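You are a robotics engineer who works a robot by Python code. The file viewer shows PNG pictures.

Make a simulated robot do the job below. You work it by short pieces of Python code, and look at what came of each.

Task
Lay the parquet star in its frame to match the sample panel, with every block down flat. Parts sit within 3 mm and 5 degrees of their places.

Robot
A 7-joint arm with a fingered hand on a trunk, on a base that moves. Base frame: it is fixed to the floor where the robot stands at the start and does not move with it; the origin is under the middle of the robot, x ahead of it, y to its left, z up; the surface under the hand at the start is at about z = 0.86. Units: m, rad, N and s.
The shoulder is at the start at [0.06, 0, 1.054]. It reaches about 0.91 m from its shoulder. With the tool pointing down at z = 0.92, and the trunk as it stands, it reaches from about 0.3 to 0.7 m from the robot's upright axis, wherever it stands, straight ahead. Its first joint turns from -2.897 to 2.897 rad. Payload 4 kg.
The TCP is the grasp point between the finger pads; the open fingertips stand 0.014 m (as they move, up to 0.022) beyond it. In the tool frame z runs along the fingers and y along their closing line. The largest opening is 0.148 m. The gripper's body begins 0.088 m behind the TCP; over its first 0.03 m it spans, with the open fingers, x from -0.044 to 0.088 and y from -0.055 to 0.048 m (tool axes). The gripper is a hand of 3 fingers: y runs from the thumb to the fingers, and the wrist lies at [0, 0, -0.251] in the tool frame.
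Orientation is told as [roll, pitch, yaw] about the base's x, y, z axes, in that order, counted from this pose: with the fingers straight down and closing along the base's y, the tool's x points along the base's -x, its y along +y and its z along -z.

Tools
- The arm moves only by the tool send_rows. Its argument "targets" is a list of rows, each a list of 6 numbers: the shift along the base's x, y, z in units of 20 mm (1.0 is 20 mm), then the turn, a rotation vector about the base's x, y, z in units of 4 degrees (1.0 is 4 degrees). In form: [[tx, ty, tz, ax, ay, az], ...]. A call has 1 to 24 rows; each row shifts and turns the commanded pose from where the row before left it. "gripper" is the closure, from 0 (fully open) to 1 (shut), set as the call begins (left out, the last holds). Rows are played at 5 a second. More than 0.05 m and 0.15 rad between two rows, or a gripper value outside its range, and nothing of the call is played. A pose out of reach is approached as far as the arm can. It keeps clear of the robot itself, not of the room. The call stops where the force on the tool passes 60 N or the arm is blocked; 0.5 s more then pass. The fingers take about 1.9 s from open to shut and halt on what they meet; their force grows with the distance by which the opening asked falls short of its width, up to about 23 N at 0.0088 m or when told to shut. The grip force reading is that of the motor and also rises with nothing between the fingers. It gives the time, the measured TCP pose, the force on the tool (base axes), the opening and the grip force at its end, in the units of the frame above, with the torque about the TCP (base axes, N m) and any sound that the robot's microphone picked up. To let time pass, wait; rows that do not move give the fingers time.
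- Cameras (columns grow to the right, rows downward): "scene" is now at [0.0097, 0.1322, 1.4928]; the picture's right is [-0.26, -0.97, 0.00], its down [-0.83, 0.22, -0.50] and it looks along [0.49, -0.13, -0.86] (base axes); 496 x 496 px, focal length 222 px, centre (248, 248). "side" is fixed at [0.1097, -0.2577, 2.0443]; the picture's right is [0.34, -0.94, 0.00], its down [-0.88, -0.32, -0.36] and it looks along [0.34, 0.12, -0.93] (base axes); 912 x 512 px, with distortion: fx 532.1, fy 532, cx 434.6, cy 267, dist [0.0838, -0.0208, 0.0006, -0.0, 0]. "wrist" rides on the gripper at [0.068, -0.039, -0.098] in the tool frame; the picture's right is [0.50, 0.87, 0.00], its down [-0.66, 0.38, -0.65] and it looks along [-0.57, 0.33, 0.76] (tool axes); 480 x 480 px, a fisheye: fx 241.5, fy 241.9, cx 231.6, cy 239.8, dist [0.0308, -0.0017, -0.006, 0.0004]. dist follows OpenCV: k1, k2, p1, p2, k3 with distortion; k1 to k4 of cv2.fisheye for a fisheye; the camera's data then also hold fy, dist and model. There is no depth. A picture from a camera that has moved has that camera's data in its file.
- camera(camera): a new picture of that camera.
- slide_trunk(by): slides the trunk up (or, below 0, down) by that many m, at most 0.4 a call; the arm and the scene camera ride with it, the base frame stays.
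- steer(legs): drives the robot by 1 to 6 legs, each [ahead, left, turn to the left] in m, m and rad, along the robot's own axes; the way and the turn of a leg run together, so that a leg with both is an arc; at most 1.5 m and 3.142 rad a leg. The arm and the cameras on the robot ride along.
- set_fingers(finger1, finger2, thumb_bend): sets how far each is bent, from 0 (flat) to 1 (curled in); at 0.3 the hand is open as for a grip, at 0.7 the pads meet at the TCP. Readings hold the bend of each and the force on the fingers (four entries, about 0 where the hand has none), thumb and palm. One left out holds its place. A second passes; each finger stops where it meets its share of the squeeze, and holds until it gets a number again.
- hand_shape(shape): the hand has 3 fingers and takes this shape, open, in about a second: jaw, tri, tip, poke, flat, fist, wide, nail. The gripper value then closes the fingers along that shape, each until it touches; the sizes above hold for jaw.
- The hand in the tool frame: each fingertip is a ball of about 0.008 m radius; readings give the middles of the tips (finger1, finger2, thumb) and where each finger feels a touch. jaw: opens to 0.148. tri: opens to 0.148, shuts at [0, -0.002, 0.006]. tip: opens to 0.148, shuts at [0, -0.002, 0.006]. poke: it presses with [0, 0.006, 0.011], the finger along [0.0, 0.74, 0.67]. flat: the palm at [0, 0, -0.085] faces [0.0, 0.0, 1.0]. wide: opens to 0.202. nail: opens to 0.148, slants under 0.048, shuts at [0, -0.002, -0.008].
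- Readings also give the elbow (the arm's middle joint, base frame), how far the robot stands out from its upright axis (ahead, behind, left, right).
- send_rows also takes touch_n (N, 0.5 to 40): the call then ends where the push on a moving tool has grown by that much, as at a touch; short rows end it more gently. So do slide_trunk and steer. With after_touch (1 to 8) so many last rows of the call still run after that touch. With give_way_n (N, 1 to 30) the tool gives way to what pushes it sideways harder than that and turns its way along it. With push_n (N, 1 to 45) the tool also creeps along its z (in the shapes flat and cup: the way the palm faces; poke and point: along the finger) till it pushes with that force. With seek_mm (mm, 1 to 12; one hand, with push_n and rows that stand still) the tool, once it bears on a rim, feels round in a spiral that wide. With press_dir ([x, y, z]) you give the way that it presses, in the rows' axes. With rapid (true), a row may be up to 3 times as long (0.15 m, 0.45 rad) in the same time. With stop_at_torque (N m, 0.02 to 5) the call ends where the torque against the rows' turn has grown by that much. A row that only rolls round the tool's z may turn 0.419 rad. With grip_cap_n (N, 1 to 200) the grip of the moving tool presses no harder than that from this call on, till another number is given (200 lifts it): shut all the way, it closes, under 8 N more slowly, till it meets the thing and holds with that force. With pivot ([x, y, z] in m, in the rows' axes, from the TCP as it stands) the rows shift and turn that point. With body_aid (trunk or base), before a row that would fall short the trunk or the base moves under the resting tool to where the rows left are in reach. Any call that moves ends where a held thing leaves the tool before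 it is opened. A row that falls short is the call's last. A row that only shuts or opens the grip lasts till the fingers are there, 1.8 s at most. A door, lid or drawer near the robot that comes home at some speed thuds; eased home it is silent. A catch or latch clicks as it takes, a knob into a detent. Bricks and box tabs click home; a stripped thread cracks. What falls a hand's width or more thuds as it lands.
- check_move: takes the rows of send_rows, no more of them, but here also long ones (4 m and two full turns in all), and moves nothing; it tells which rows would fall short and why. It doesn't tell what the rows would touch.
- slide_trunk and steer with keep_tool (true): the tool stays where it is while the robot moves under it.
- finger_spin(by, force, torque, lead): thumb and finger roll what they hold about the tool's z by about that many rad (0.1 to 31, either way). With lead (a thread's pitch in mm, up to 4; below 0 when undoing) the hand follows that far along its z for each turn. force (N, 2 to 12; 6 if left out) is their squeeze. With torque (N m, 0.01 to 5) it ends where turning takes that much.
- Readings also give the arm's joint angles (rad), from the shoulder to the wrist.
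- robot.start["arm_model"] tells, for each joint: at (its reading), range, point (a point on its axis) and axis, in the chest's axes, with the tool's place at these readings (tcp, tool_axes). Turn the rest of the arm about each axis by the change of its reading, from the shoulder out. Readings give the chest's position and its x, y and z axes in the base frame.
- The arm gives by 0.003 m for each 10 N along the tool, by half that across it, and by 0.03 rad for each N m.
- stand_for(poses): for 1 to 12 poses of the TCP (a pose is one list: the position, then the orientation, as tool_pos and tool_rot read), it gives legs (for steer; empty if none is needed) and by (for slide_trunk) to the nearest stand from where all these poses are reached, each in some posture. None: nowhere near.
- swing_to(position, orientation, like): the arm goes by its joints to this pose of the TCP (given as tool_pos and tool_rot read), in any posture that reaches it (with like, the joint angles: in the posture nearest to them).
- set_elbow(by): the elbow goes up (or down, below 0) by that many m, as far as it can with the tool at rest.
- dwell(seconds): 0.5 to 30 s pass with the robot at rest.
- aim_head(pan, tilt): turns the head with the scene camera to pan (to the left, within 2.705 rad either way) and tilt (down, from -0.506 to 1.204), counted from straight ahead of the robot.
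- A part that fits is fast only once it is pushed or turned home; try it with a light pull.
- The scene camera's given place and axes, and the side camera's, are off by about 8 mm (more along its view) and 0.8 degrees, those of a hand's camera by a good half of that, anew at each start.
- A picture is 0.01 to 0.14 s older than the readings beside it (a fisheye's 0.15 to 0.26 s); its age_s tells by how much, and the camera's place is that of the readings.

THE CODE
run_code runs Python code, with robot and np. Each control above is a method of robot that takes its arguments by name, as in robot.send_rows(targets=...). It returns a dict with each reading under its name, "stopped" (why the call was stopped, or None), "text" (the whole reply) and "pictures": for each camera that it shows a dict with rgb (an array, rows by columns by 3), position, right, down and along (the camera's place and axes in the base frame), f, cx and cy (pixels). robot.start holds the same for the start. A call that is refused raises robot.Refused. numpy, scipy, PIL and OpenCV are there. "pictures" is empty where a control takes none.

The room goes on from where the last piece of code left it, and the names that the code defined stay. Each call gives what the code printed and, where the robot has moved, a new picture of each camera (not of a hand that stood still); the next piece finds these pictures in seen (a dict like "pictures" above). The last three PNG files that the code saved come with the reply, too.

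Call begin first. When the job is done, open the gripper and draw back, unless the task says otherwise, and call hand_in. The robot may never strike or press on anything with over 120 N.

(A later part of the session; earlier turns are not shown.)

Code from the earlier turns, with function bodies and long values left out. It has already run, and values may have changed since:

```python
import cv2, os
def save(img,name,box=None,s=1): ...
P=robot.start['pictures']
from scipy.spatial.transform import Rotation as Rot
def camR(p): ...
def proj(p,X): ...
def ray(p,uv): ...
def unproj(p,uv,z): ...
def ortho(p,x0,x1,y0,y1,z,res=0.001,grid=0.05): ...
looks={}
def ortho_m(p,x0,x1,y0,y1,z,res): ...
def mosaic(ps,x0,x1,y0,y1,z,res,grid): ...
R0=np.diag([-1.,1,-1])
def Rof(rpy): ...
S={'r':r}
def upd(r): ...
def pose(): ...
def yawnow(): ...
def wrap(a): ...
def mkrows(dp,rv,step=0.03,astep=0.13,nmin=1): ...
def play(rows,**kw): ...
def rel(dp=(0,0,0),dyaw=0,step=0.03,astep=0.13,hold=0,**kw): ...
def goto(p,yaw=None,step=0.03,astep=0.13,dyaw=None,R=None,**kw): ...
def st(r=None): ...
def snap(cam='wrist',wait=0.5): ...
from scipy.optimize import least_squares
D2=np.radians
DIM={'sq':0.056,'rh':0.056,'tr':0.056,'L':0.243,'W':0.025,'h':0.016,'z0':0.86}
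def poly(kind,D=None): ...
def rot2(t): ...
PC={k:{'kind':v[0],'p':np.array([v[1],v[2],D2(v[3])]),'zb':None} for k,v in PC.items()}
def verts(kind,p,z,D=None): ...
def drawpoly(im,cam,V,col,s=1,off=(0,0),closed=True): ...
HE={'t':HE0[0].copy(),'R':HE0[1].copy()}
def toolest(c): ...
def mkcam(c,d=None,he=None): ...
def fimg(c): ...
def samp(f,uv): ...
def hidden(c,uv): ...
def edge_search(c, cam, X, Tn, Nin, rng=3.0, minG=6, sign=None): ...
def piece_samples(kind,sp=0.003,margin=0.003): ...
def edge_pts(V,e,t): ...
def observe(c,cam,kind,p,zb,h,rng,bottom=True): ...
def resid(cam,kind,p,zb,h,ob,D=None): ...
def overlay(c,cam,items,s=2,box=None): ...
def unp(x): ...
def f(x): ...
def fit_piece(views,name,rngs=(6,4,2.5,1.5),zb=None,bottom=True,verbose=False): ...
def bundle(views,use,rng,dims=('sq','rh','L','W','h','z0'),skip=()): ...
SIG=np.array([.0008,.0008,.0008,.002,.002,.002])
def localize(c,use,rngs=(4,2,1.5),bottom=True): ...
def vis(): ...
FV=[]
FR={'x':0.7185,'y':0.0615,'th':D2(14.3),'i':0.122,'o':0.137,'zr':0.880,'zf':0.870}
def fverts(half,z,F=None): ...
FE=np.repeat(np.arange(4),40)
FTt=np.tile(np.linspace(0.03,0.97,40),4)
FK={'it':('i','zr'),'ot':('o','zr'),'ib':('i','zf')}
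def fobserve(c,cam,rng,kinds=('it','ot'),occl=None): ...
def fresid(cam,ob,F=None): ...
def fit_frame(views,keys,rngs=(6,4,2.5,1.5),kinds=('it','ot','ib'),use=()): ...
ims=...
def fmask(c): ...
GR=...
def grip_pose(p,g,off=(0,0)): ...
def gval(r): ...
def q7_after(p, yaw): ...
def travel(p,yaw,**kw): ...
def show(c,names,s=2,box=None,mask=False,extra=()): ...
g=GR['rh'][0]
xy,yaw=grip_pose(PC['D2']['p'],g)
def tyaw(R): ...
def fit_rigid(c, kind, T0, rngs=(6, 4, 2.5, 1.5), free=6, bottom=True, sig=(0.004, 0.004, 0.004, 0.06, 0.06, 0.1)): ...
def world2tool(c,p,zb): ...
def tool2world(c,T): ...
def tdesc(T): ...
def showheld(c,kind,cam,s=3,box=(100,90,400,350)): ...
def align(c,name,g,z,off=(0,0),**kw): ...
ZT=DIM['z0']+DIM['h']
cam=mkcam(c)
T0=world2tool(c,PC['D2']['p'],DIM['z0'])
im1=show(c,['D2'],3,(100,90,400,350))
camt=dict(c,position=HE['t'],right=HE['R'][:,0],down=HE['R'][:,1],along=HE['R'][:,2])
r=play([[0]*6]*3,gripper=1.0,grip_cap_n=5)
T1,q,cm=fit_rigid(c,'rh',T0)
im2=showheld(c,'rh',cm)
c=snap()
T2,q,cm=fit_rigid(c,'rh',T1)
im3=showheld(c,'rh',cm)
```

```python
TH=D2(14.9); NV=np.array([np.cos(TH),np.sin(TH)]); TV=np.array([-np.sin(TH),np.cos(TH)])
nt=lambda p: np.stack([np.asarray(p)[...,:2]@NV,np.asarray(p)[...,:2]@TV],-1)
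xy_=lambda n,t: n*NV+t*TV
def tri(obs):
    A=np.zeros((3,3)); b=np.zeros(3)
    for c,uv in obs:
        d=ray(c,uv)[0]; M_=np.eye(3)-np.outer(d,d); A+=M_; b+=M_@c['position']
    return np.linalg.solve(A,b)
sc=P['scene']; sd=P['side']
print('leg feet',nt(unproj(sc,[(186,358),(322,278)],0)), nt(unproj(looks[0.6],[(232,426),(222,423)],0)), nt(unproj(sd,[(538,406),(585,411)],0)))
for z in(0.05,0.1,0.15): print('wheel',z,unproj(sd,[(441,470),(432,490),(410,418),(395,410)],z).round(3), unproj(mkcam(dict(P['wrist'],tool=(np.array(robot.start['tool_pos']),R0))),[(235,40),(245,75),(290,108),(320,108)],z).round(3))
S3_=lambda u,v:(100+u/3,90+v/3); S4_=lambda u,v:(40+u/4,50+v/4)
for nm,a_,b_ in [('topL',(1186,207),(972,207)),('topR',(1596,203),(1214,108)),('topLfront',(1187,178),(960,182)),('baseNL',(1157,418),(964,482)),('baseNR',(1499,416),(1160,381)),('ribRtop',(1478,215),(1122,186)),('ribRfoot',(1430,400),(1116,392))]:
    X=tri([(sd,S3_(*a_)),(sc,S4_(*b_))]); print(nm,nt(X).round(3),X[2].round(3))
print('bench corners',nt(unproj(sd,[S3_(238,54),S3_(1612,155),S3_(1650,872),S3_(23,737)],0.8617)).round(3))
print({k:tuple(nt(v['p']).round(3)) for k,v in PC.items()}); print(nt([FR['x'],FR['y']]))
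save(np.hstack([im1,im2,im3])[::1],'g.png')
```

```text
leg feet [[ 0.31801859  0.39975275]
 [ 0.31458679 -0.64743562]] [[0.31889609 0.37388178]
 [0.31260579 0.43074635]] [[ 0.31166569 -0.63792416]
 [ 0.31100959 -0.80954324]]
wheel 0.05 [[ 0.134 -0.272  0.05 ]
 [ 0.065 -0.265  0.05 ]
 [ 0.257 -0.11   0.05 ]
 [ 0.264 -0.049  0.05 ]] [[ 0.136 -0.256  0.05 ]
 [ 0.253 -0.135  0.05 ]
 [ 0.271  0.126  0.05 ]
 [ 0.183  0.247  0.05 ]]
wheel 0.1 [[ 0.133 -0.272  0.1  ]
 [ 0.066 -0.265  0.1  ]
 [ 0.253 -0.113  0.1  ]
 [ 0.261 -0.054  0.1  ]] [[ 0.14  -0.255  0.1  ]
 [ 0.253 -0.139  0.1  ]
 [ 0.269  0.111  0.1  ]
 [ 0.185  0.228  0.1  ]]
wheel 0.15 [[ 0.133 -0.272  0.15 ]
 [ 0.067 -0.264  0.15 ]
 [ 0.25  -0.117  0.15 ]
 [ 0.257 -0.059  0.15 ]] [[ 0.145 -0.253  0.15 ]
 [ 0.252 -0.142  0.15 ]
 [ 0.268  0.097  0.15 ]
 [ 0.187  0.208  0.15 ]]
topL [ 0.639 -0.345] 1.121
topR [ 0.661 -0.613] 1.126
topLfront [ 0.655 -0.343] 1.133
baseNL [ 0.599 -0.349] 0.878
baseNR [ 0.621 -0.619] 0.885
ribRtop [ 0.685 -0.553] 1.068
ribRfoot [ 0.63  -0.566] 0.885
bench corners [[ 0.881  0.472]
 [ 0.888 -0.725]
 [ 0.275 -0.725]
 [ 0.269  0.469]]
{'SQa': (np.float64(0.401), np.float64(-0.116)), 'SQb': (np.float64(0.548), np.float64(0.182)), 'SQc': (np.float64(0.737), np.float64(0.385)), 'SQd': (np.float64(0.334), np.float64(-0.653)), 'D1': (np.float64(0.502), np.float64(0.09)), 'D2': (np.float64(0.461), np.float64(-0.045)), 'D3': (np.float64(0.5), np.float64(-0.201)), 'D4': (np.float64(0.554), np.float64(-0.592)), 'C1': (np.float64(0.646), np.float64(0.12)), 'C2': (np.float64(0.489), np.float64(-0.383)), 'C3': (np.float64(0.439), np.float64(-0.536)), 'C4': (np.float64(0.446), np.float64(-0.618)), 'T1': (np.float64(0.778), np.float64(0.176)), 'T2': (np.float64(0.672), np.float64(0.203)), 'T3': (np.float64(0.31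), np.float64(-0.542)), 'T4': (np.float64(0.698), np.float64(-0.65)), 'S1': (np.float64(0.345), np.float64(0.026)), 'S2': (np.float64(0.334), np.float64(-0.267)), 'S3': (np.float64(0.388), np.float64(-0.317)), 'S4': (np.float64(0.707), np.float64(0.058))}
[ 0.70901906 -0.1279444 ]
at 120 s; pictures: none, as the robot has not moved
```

View /workdir/runs/start0/g.png

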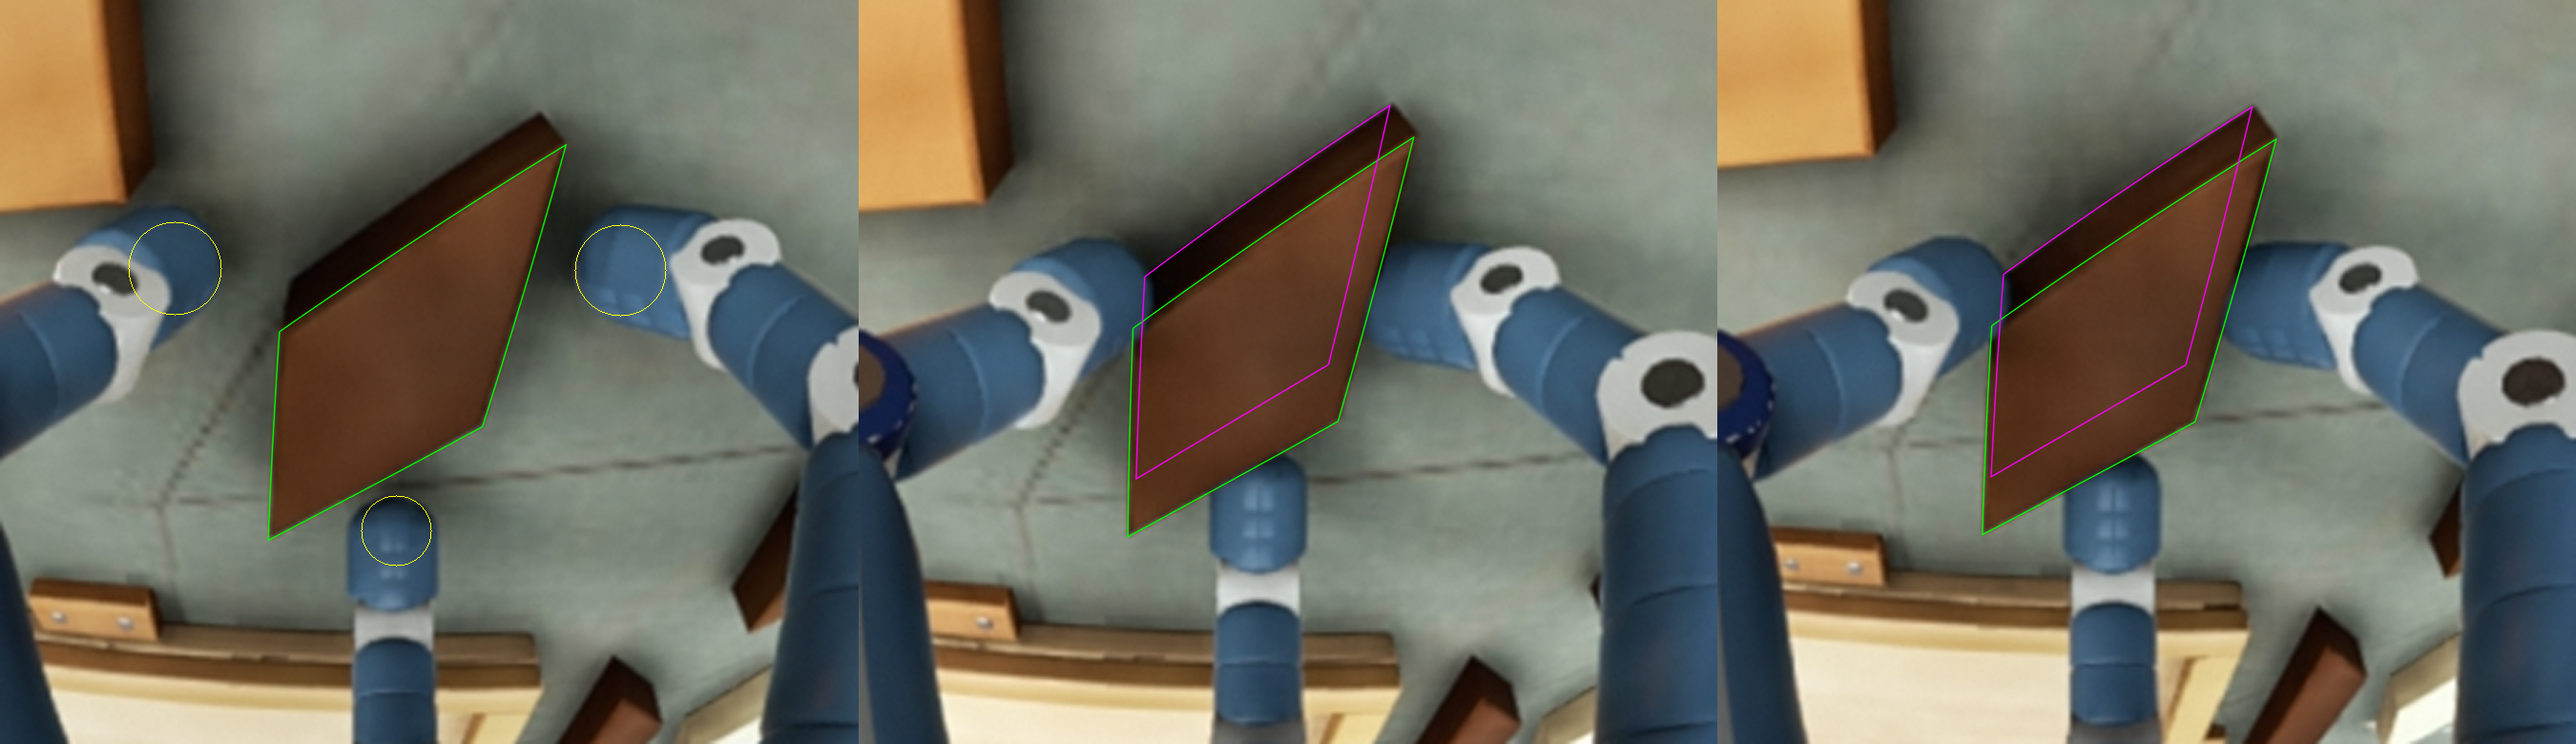

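```python
HELD={}
HELD.update(name='D2',T=T2,g=g)
def tool_for(T,p,zb,yaw_hint=None):
    # tool position and yaw (tool straight down) that put the held block at p with its bottom at zb
    e=Rot.from_matrix(R0@T[0]).as_euler('xyz'); yaw=wrap(p[2]-e[2]); R=Rof([0,0,yaw])
    return np.r_[p[:2],zb]-R@T[1],yaw
def lookheld(rngs=(3,2,1.5)):
    c=snap(); T,q,cm=fit_rigid(c,PC[HELD['name']]['kind'],HELD['T'],rngs); HELD['T']=T; c['cm']=cm; return c,q
tgt=np.r_[xy_(0.505,-0.05),TH-np.pi/2]
p,yaw=tool_for(HELD['T'],tgt,DIM['z0']+0.03); goto(np.r_[pose()[0][:2],p[2]]); travel(p,yaw,step=0.02)
c,q=lookheld(); print(tdesc(HELD['T']),q)
rel([0,0,-0.024],step=0.008); c,q=lookheld(); print(localize(c,['D3','SQa','S1','D1'])); print(tool2world(c,HELD['T']))
r=rel([0,0,-0.009],step=0.001,touch_n=1.5); st()
c,q=lookheld(); print(localize(c,['D3','SQa','S1','D1'])); pw,zb,tl=tool2world(c,HELD['T']); print(pw,zb,tl,tdesc(HELD['T'])); st()
r=play([[0]*6]*2,gripper=gval(g[2]+0.005)); c=snap(); st()
PC['D2']['p']=pw.copy(); print(localize(c,['D3','SQa','S1','D1'])); fit_piece([c],'D2',verbose=True)
rel([0,0,0.05],step=0.015); c=snap(); print(localize(c,['D3','SQa','S1','D1'])); fit_piece([c],'D2',verbose=True)
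```

```text
in hand t=[-0.  -3.4 21.4] rpy=[ 0.4 -0.1  0.4] (72, 0.09)
(159, 0.16)
(array([ 0.50003233,  0.08266485, -1.29856278]), np.float64(0.8696477131262625), array([0.01898886, 0.00023332]))
STOPPED: stopped in row 9: the force on the tool changed by as much as was asked; the commanded pose now lies on the row's line, as far along as the tool got
pos [0.5043, 0.0827, 0.8829] rot [0.006, -0.003, -1.306] F [0.4, 0.5, 1.3] w 0.0426 ff [3.1, 4.1, 0.1, 0.0, 7.0] q [-0.859, 0.686, -0.901, 1.843, 0.663, 0.937, -0.607]
(137, 0.14)
[ 0.49971915  0.08202517 -1.29593195] 0.862378070000597 [ 0.01275268 -0.00026775] in hand t=[ 0.2 -3.6 20.8] rpy=[0.4 0.1 0.6]
pos [0.5043, 0.0827, 0.8829] rot [0.006, -0.003, -1.306] F [-0.18, -0.32, 0.88] w 0.0426 ff [3.1, 4.1, 0.1, 0.1, 7.1] q [-0.859, 0.686, -0.901, 1.843, 0.663, 0.937, -0.607]
pos [0.5043, 0.0828, 0.8826] rot [0.007, -0.002, -1.308] F [-0.07, 0.03, 0.36] w 0.0581 ff [0.0, 0.0, 0.0, 0.0, 0.0] q [-0.859, 0.686, -0.901, 1.845, 0.663, 0.935, -0.609]
(136, 0.15)
D2 [499.7  81.5] -74.5 moved [ 0.  -0.5] (84, 0.15)
(263, 0.15)
D2 [499.6  82. ] -74.6 moved [-0.1  0.5] (90, 0.21)
at 131 s; pictures: scene, wrist, side
```

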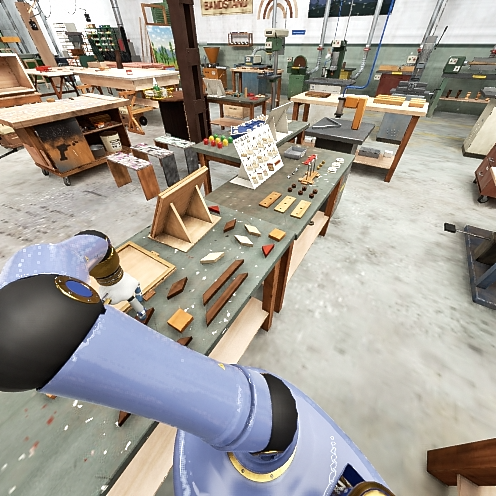

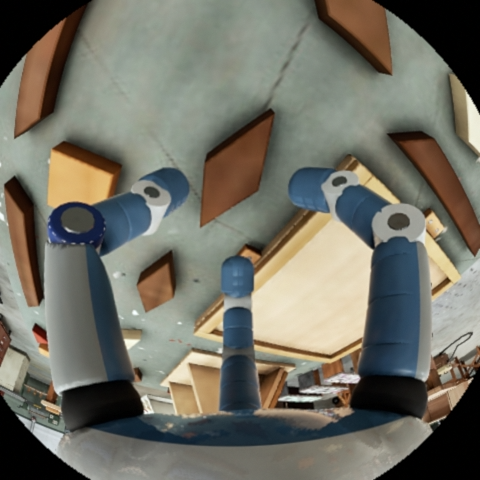

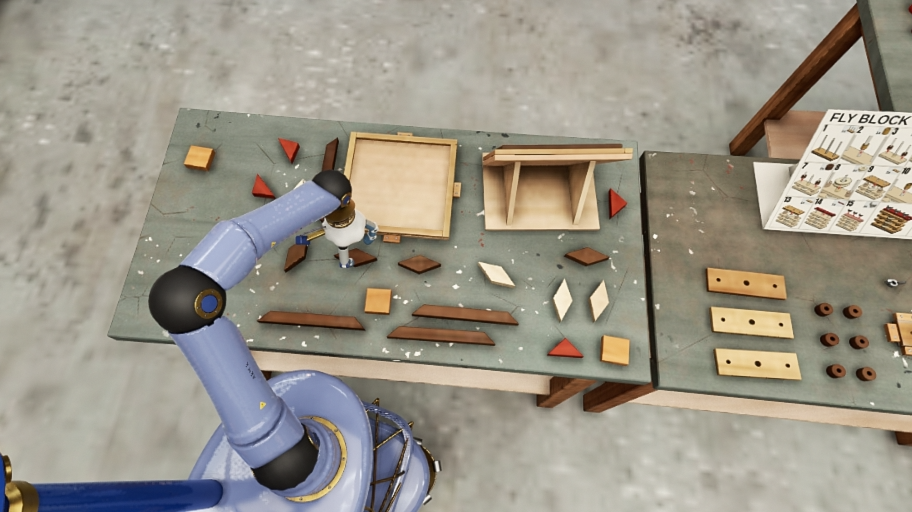

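```python
def level(gain=1.0):
    p0,Rc=pose(); tilt=Rot.from_matrix(Rof([0,0,yawnow()])@Rc.T).as_rotvec()
    if np.linalg.norm(tilt)>0.004: play(mkrows([0,0,0],tilt*gain)+[[0]*6])
def base(): return np.array(S['r']['robot x, y, heading'])
def drive(n,t,head,**kw):
    b=base(); d=rot2(-b[2])@(xy_(n,t)-b[:2]); r=upd(robot.steer(legs=[[float(d[0]),float(d[1]),float(wrap(head-b[2]))]],**kw))
    b=base(); print('base n,t',nt(b).round(3),'head',np.degrees(b[2]).round(1),'clock',r['clock']); return r
goto([0.45,0.0,0.99]); level()
drive(-0.02,0.0,TH)
drive(-0.01,-0.128,TH)
upd(robot.aim_head(pan=-0.2,tilt=0.85))
st(); c=snap(); 
for n in('D2','D3','SQa','S1','S2','S3'): 
    p0=PC[n]['p'].copy(); fit_piece([c],n,verbose=True); PC[n]['p']=p0
print(S['r']['text'])
for n,z in((0.68,0.90),(0.68,0.93),(0.70,0.90),(0.70,0.93),(0.71,0.9)):
    dp=np.r_[xy_(n,-0.128),z]-pose()[0]
    print(n,z,robot.check_move(targets=[list(dp/0.02)+[0,0,0]])['text'])
```

```text
base n,t [-0.015 -0.006] head 14.6 clock 134.1
base n,t [-0.01  -0.127] head 14.8 clock 135.8
pos [0.4567, -0.0091, 0.9894] rot [0.003, -0.005, -1.05] F [0.9, 0.8, 0.1] w 0.0581 ff [0.1, 0.0, 0.0, 0.0, 0.1] q [-0.969, 0.349, -1.148, 1.95, 0.36, 1.068, -0.597]
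D2 [500.  82.] -74.6 moved [ 0.4 -0. ] (83, 0.08)
D3 [534.5 -64.7] -72.0 moved [-0.   1.2] (71, 0.11)
SQa [417.7  -8.8] 15.8 moved [0.2 0.2] (54, 0.22)
S1 [325.9 113.6] -74.4 moved [-0.4 -0.1] (12, 0.06)
S2 [ 391.4 -171.3] -74.2 moved [-0.2  0.5] (90, 0.09)
S3 [ 458.9 -206.7] -74.8 moved [ 2.5 -0.2] (20, 0.16)
clock: 137.7
tool_pos: [0.4567, -0.0091, 0.9894]
tool_rot: [0.003, -0.005, -1.05]
force: [0.1, -0.4, -0.7]
mean force: [-0.22, -0.12, -0.16]
moment: [0.0, 0.0, 0.0]
gripper_width: 0.0581
grip_force: 0.0
shape: jaw
bend: [0.55, 0.55, 0.54]
finger forces: [0.0, 0.1, 0.0, 0.0, 0.0, 0.1]
fingertips: [[0.0326, 0.0178, 0.006], [-0.0315, 0.0179, 0.0055], [-0.0006, -0.0366, 0.0065]]
joint angles: [-0.969, 0.349, -1.148, 1.95, 0.36, 1.068, -0.597]
elbow: [0.1546, -0.0007, 1.3643]
trunk travel left (down, up): [-0.489, 0.101]
robot x, y, heading: [0.0225, -0.125, 0.259]
stands out: [0.507, 0.322, 0.324, 0.31]
chest position: [0.0221, -0.1242, 1.0551]
chest axes: [[0.9667, 0.2559, 0.0], [-0.2559, 0.9667, -0.0001], [0.0, 0.0001, 1.0]]
head pan, tilt: [-0.201, 0.85]
0.68 0.9 every row is in reach
fingertips at the last pose, as now bent (base frame): [[0.689, 0.088, 0.894], [0.721, 0.033, 0.894], [0.658, 0.032, 0.894]]
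0.68 0.93 every row is in reach
fingertips at the last pose, as now bent (base frame): [[0.689, 0.088, 0.924], [0.721, 0.033, 0.924], [0.658, 0.032, 0.924]]
0.7 0.9 every row is in reach
fingertips at the last pose, as now bent (base frame): [[0.709, 0.093, 0.894], [0.74, 0.038, 0.894], [0.677, 0.038, 0.894]]
0.7 0.93 every row is in reach
fingertips at the last pose, as now bent (base frame): [[0.709, 0.093, 0.924], [0.74, 0.038, 0.924], [0.677, 0.038, 0.924]]
0.71 0.9 every row is in reach
fingertips at the last pose, as now bent (base frame): [[0.718, 0.095, 0.894], [0.75, 0.041, 0.894], [0.687, 0.04, 0.894]]
at 138 s; pictures: scene, wrist, side
```

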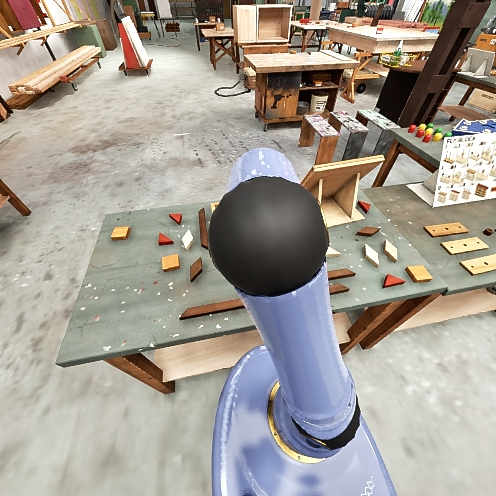

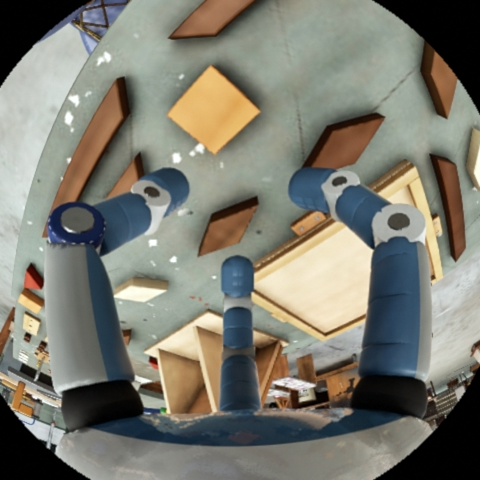

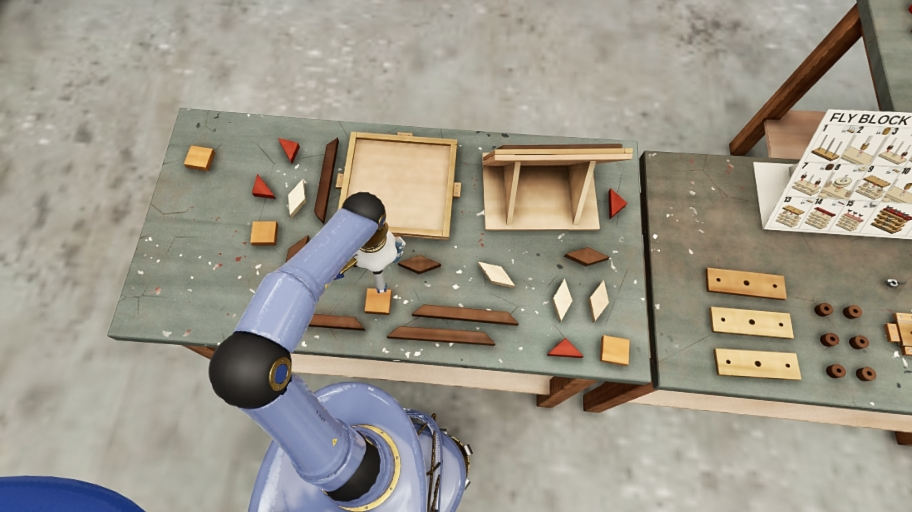

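```python
drive(-0.02,-0.48,TH)
upd(robot.slide_trunk(by=0.08)); st()
goto(np.r_[xy_(0.45,-0.48),1.26]); st()
# camera on the far side of the hand, tool leaning forward
yaw=TH+np.pi-D2(30)
travel(np.r_[xy_(0.50,-0.48),1.26],wrap(yaw)); st()
Rl=Rot.from_rotvec(np.r_[TV,0]*D2(-32)).as_matrix()@pose()[1]
dp=np.r_[xy_(0.74,-0.48),1.26]-pose()[0]
print(robot.check_move(targets=[list(dp/0.02)+list(Rot.from_matrix(Rl@pose()[1].T).as_rotvec()/D2(4))])['text'])
c=snap(); print(nt(c['position']),c['position'][2],c['along'])
```

```text
base n,t [-0.023 -0.476] head 14.8 clock 140.3
pos [0.5361, -0.3485, 1.0688] rot [0.003, -0.005, -1.05] F [0.1, -0.4, 0.3] w 0.0581 ff [0.0, 0.0, 0.0, 0.0, 0.0] q [-0.967, 0.349, -1.145, 1.951, 0.36, 1.066, -0.597]
pos [0.5571, -0.349, 1.2588] rot [0.005, -0.005, -1.05] F [0.3, -1.0, 0.8] w 0.0579 ff [0.0, 0.0, 0.1, 0.1, 0.0] q [-0.887, 0.298, -1.176, 1.37, 0.272, 1.644, -0.515]
pos [0.6087, -0.336, 1.2644] rot [0.001, -0.007, 2.88] F [-0.3, -0.7, 0.3] w 0.0579 ff [0.0, 0.0, 0.0, 0.0, 0.2] q [-0.71, 0.679, -1.468, 1.108, 0.712, 1.873, 1.607]
every row is in reach
fingertips at the last pose, as now bent (base frame): [[0.865, -0.299, 1.263], [0.812, -0.281, 1.234], [0.848, -0.238, 1.263]]
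[ 0.58049381 -0.4800036 ] 1.3603 [-0.637  -0.1673 -0.7525]
at 149 s; pictures: scene, wrist, side
```

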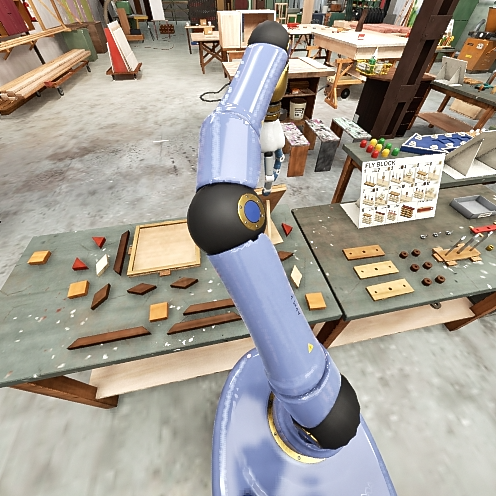

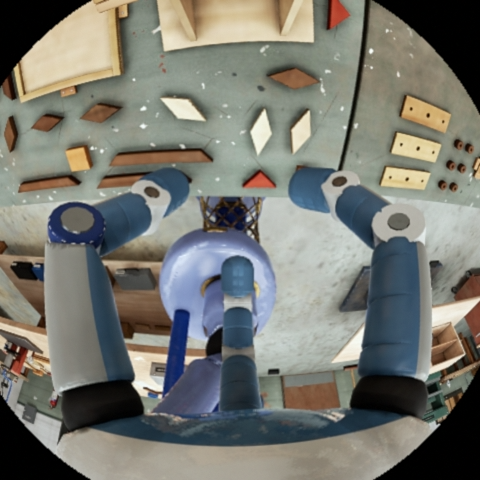

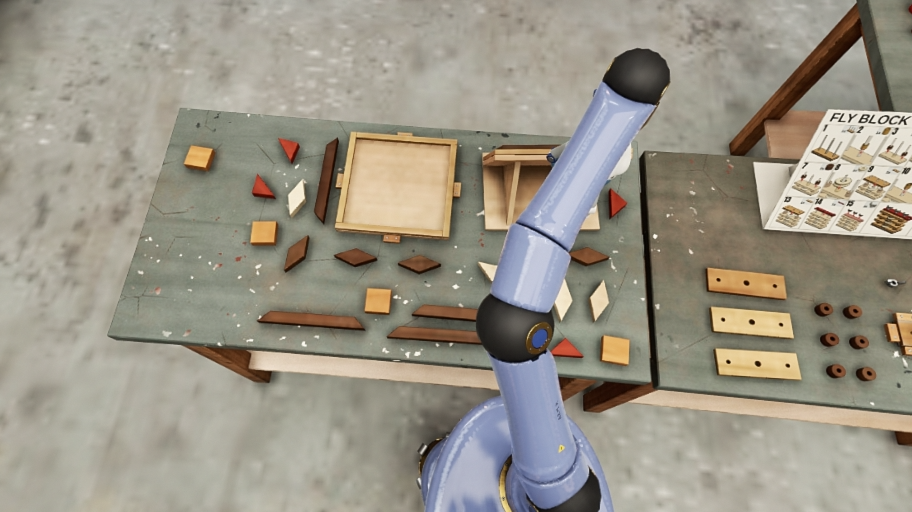

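```python
goto(np.r_[xy_(0.74,-0.48),1.26],R=Rl,step=0.02,astep=0.08,gripper=0.0); st()
c=snap(); SAMP=c; print(nt(c['position']),c['position'][2],c['along'])
save(c['rgb'],'a.png',s=2.5)
```

```text
pos [0.8387, -0.2728, 1.2591] rot [-0.297, 0.472, 2.806] F [-0.2, -0.1, 0.0] w 0.1472 ff [0.0, 0.1, 0.0, 0.1, 0.1] q [-0.173, 0.962, -1.169, 0.342, 1.084, 1.473, 1.936]
[ 0.75645157 -0.4798427 ] 1.3827 [-0.156  -0.0415 -0.9869]
at 152 s; pictures: scene, wrist, side, a.png
```

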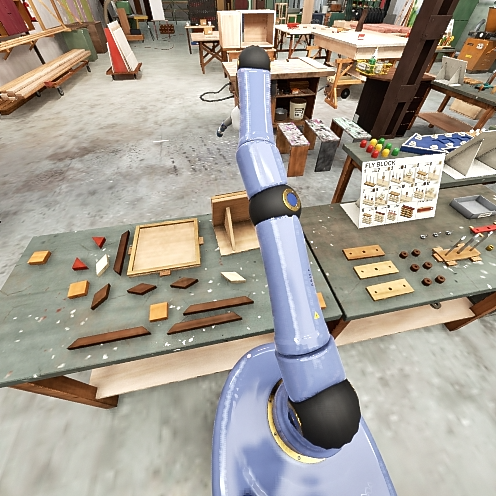

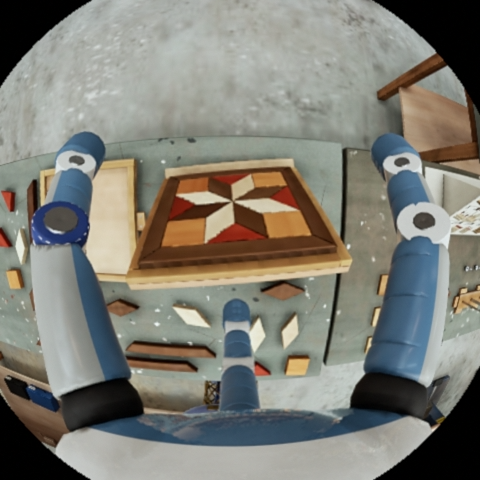

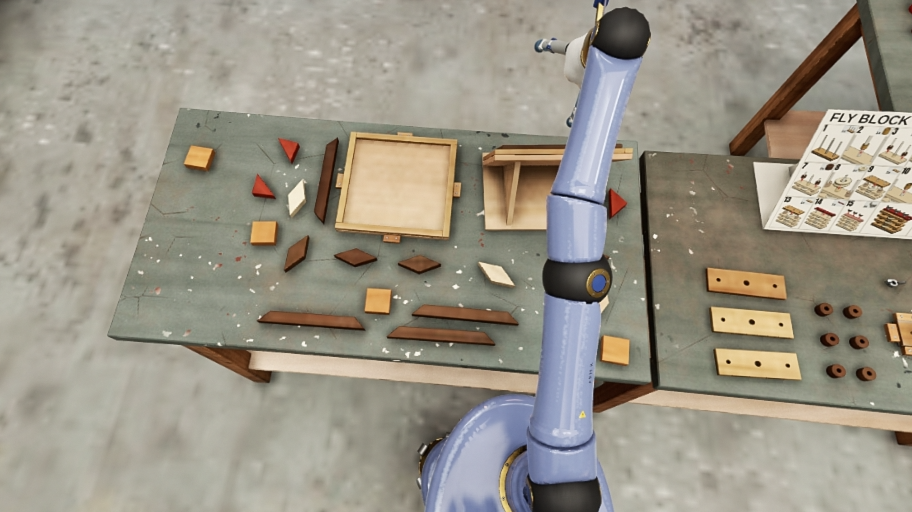

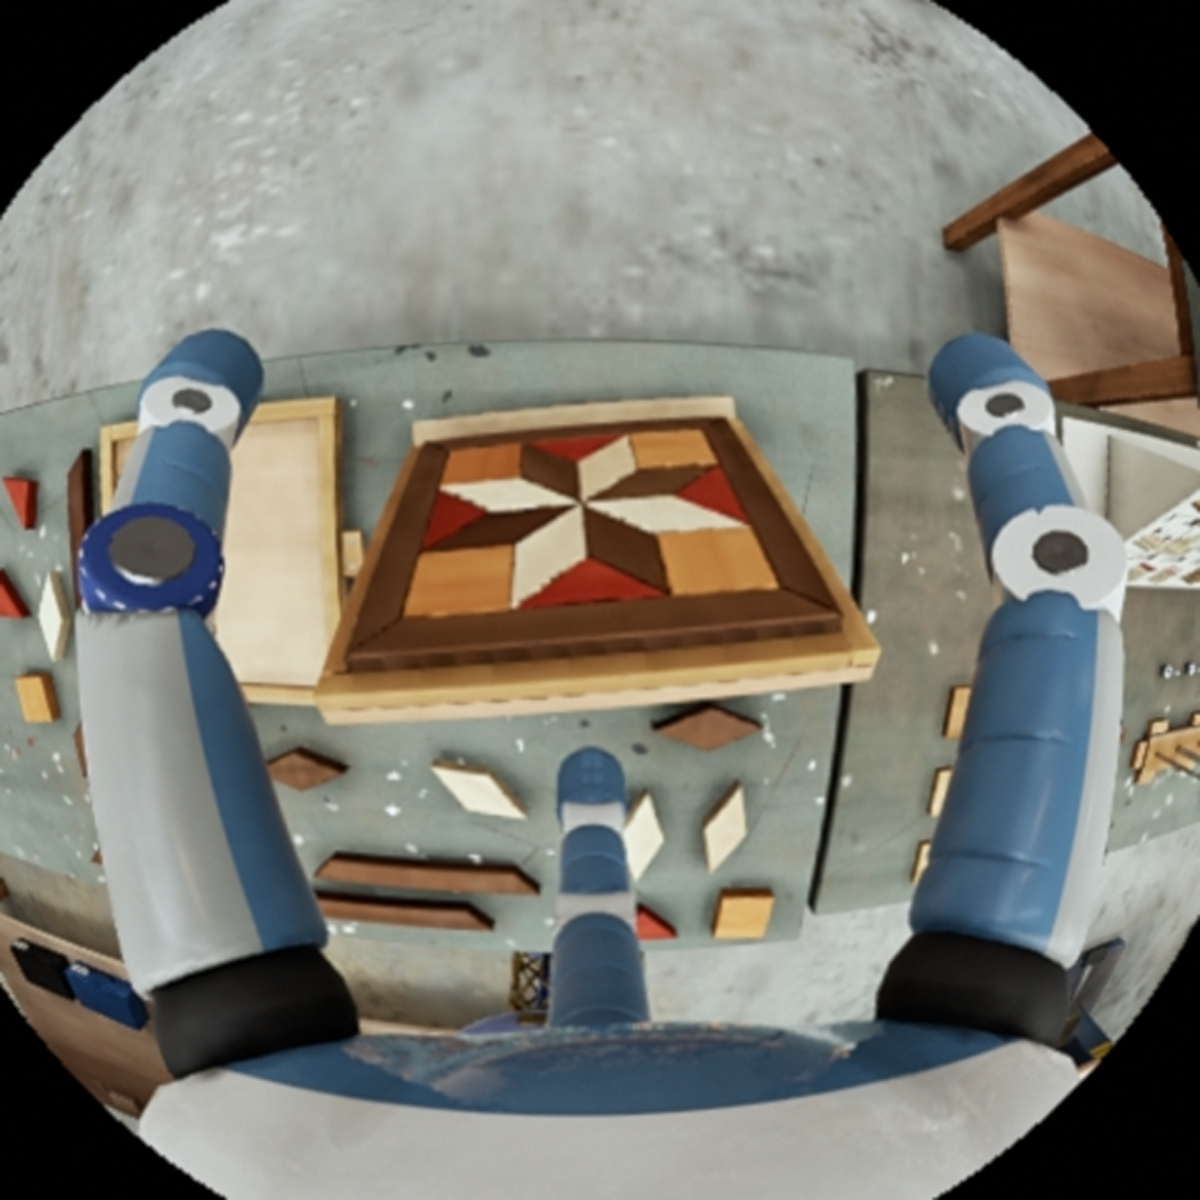

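```python
cam=mkcam(SAMP)
uv=(np.array([(345,657),(843,616),(727,417),(426,441)])+0.5)/2.5-0.5
Lc=np.array([[-1,-1,0],[1,-1,0],[1,1,0],[-1,1,0]])*0.1205
Rinit=np.array([np.r_[-TV,0],np.r_[NV*0.5,-0.866],np.r_[NV*0.866,0.5]]).T
def f(x): return (proj(cam,Lc@(Rot.from_rotvec(x[3:]).as_matrix()@Rinit).T+x[:3])-uv).ravel()
s=least_squares(f,np.r_[xy_(0.73,-0.48),1.02,0,0,0]); Rs=Rot.from_rotvec(s.x[3:]).as_matrix()@Rinit; ts=s.x[:3]; print(s.fun.round(1),nt(ts),ts[2],Rs[:,2])
PAN=np.array([[sx*0.1375,sy*0.1375,z] for z in(0,-0.03) for sx,sy in((-1,-1),(1,-1),(1,1),(-1,1))])@Rs.T+ts
print(np.c_[nt(PAN),PAN[:,2]].round(3))
u,v=np.meshgrid(np.linspace(-.15,.15,600),np.linspace(.15,-.15,600))
q=proj(cam,ts+u[...,None]*Rs[:,0]+v[...,None]*Rs[:,1]).astype(np.float32)
save(cv2.remap(SAMP['rgb'],q[...,0],q[...,1],cv2.INTER_CUBIC),'a.png')
goto(np.r_[xy_(0.50,-0.48),1.26],R=Rof([0,0,2.88]),step=0.02,astep=0.08); st()
travel(np.r_[xy_(0.42,-0.50),1.10],TH-np.pi/2); st()
travel(np.r_[xy_(0.43,-0.56),0.99],TH-D2(30)); level(); c=snap(); st()
for n in('C2','C3','C4','D4','T3','SQd','T4'): fit_piece([c],n,rngs=(8,6,4,2.5,1.5),verbose=True)
save(show(c,['C2','C3','C4','D4','T3','SQd','T4']),'b.png')
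```

```text
[ 0.  -0.1  0.   0.1 -0.  -0.2 -0.   0.2] [ 0.75119599 -0.47992528] 1.0047834028948086 [0.8126607  0.29886855 0.50021614]
[[ 0.671 -0.348  1.123]
 [ 0.695 -0.622  1.125]
 [ 0.832 -0.612  0.887]
 [ 0.808 -0.338  0.885]
 [ 0.645 -0.35   1.108]
 [ 0.669 -0.624  1.11 ]
 [ 0.806 -0.614  0.872]
 [ 0.782 -0.34   0.87 ]]
pos [0.606, -0.3359, 1.2598] rot [-0.005, 0.002, 2.881] F [0.9, -0.1, 0.4] w 0.1472 ff [0.0, 0.0, 0.1, 0.0, 0.0] q [-0.744, 0.667, -1.48, 1.145, 0.702, 1.847, 1.602]
pos [0.5339, -0.3747, 1.0996] rot [-0.004, 0.003, -1.309] F [0.3, 0.0, 0.2] w 0.1472 ff [0.0, 0.1, 0.1, 0.1, 0.0] q [-0.925, 0.246, -1.131, 1.916, 0.246, 1.134, -0.304]
pos [0.5596, -0.4316, 0.9909] rot [-0.001, -0.001, -0.26] F [0.25, 0.13, 0.25] w 0.1472 ff [0.0, 0.0, 0.0, 0.0, 0.0] q [-0.415, 0.419, -0.754, 2.016, 0.38, 0.846, -1.604]
C2 [ 568.3 -246.5] 74.0 moved [-2.7 -2. ] (38, 0.28)
C3 [ 559.9 -405.5] 10.5 moved [-2.1  0. ] (87, 0.15)
C4 [ 586.3 -482.5] 2.5 moved [-3.7  0.5] (77, 0.14)
D4 [ 683.5 -431.3] -74.9 moved [-4.5 -1.3] (108, 0.13)
T3 [ 439.1 -444.4] -73.8 moved [ 0.1 -0.4] (43, 0.14)
SQd [ 488.1 -541.1] 10.0 moved [-2.9  3.9] (90, 0.18)
T4 [ 838.6 -449.7] -164.9 moved [-3.4 -0.7] (98, 0.13)
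at 162 s; pictures: scene, wrist, side, a.png, b.png
```

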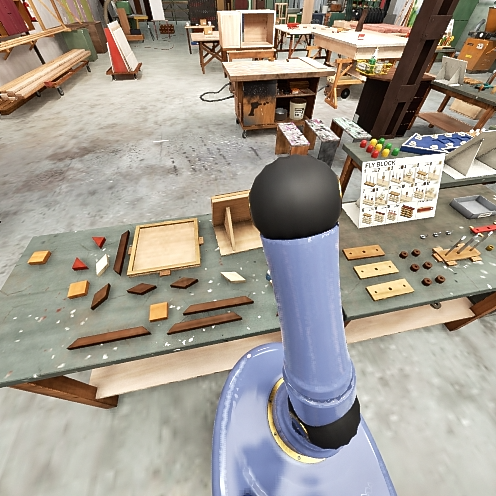

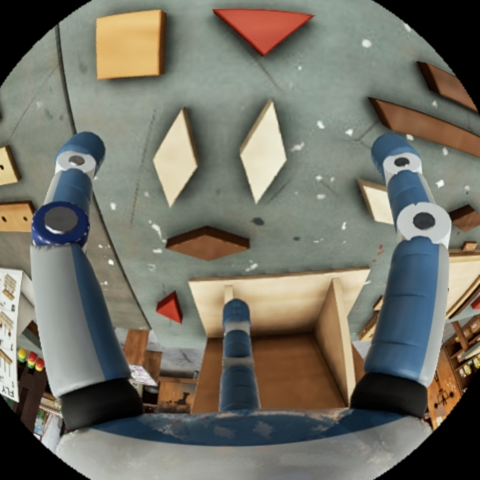

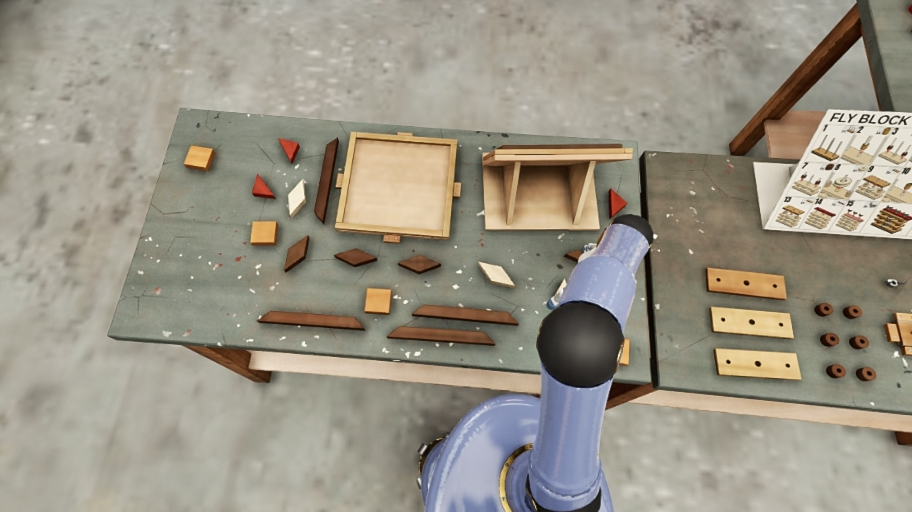

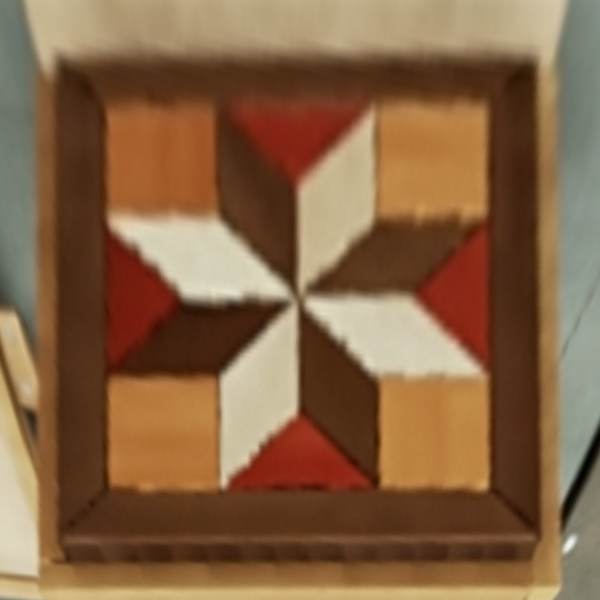

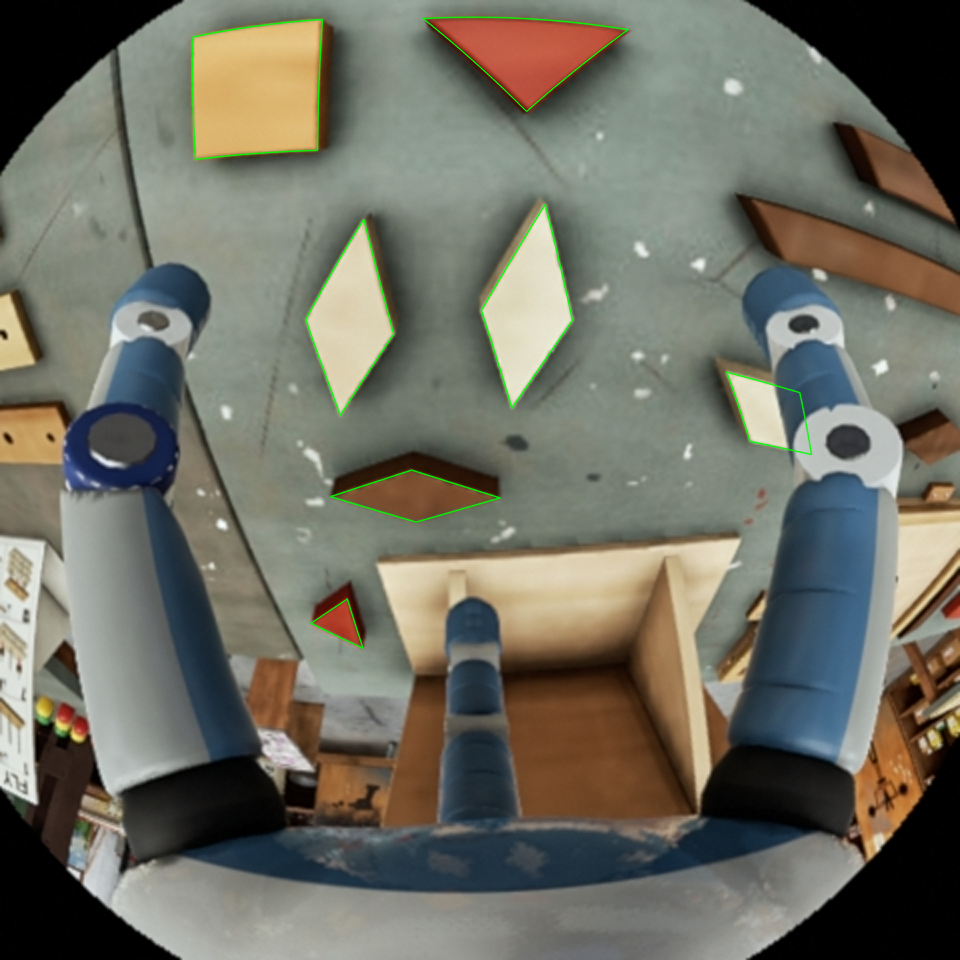

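```python
sdn=robot.camera(camera='side')['pictures']['side']
for n,v in PC.items():
    ctr=verts(v['kind'],v['p'],ZT).mean(0); out=[]
    for cm_ in(sdn,P['scene']):
        u=proj(cm_,ctr+([0.003,0,0] if cm_ is sdn else [0.012,0,0])); i,j=int(round(u[1])),int(round(u[0])); out.append(np.median(cm_['rgb'][i-1:i+2,j-1:j+2].reshape(-1,3),0))
    print(n,out)
save(sdn['rgb'],'a.png',(170,120,650,380),4)
save(SAMP['rgb'],'b.png',(120,150,360,290),7)
```

```text
SQa [array([219., 164.,  92.]), array([255., 205., 134.])]
SQb [array([225., 172.,  97.]), array([255., 205., 124.])]
SQc [array([229., 182., 108.]), array([253., 210., 127.])]
SQd [array([55., 53., 49.]), array([35., 52., 67.])]
D1 [array([127.,  81.,  51.]), array([159., 105.,  68.])]
D2 [array([116.,  72.,  47.]), array([163., 168., 154.])]
D3 [array([109.,  73.,  47.]), array([137.,  92.,  58.])]
D4 [array([206., 200., 194.]), array([50., 75., 97.])]
C1 [array([245., 236., 216.]), array([255., 255., 253.])]
C2 [array([234., 218., 188.]), array([254., 254., 235.])]
C3 [array([155., 149., 175.]), array([255., 255., 252.])]
C4 [array([187., 191., 215.]), array([255., 255., 232.])]
T1 [array([184.,  66.,  44.]), array([217.,  90.,  64.])]
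T2 [array([193.,  74.,  51.]), array([226.,  94.,  68.])]
T3 [array([70., 68., 64.]), array([195., 192., 188.])]
T4 [array([167.,  53.,  34.]), array([108.,  12.,   0.])]
S1 [array([139.,  87.,  56.]), array([156., 107.,  79.])]
S2 [array([135.,  91.,  60.]), array([157., 115.,  84.])]
S3 [array([136.,  89.,  59.]), array([173., 140., 114.])]
S4 [array([93., 55., 35.]), array([121.,  75.,  50.])]
at 162 s; pictures: a.png, b.png
```

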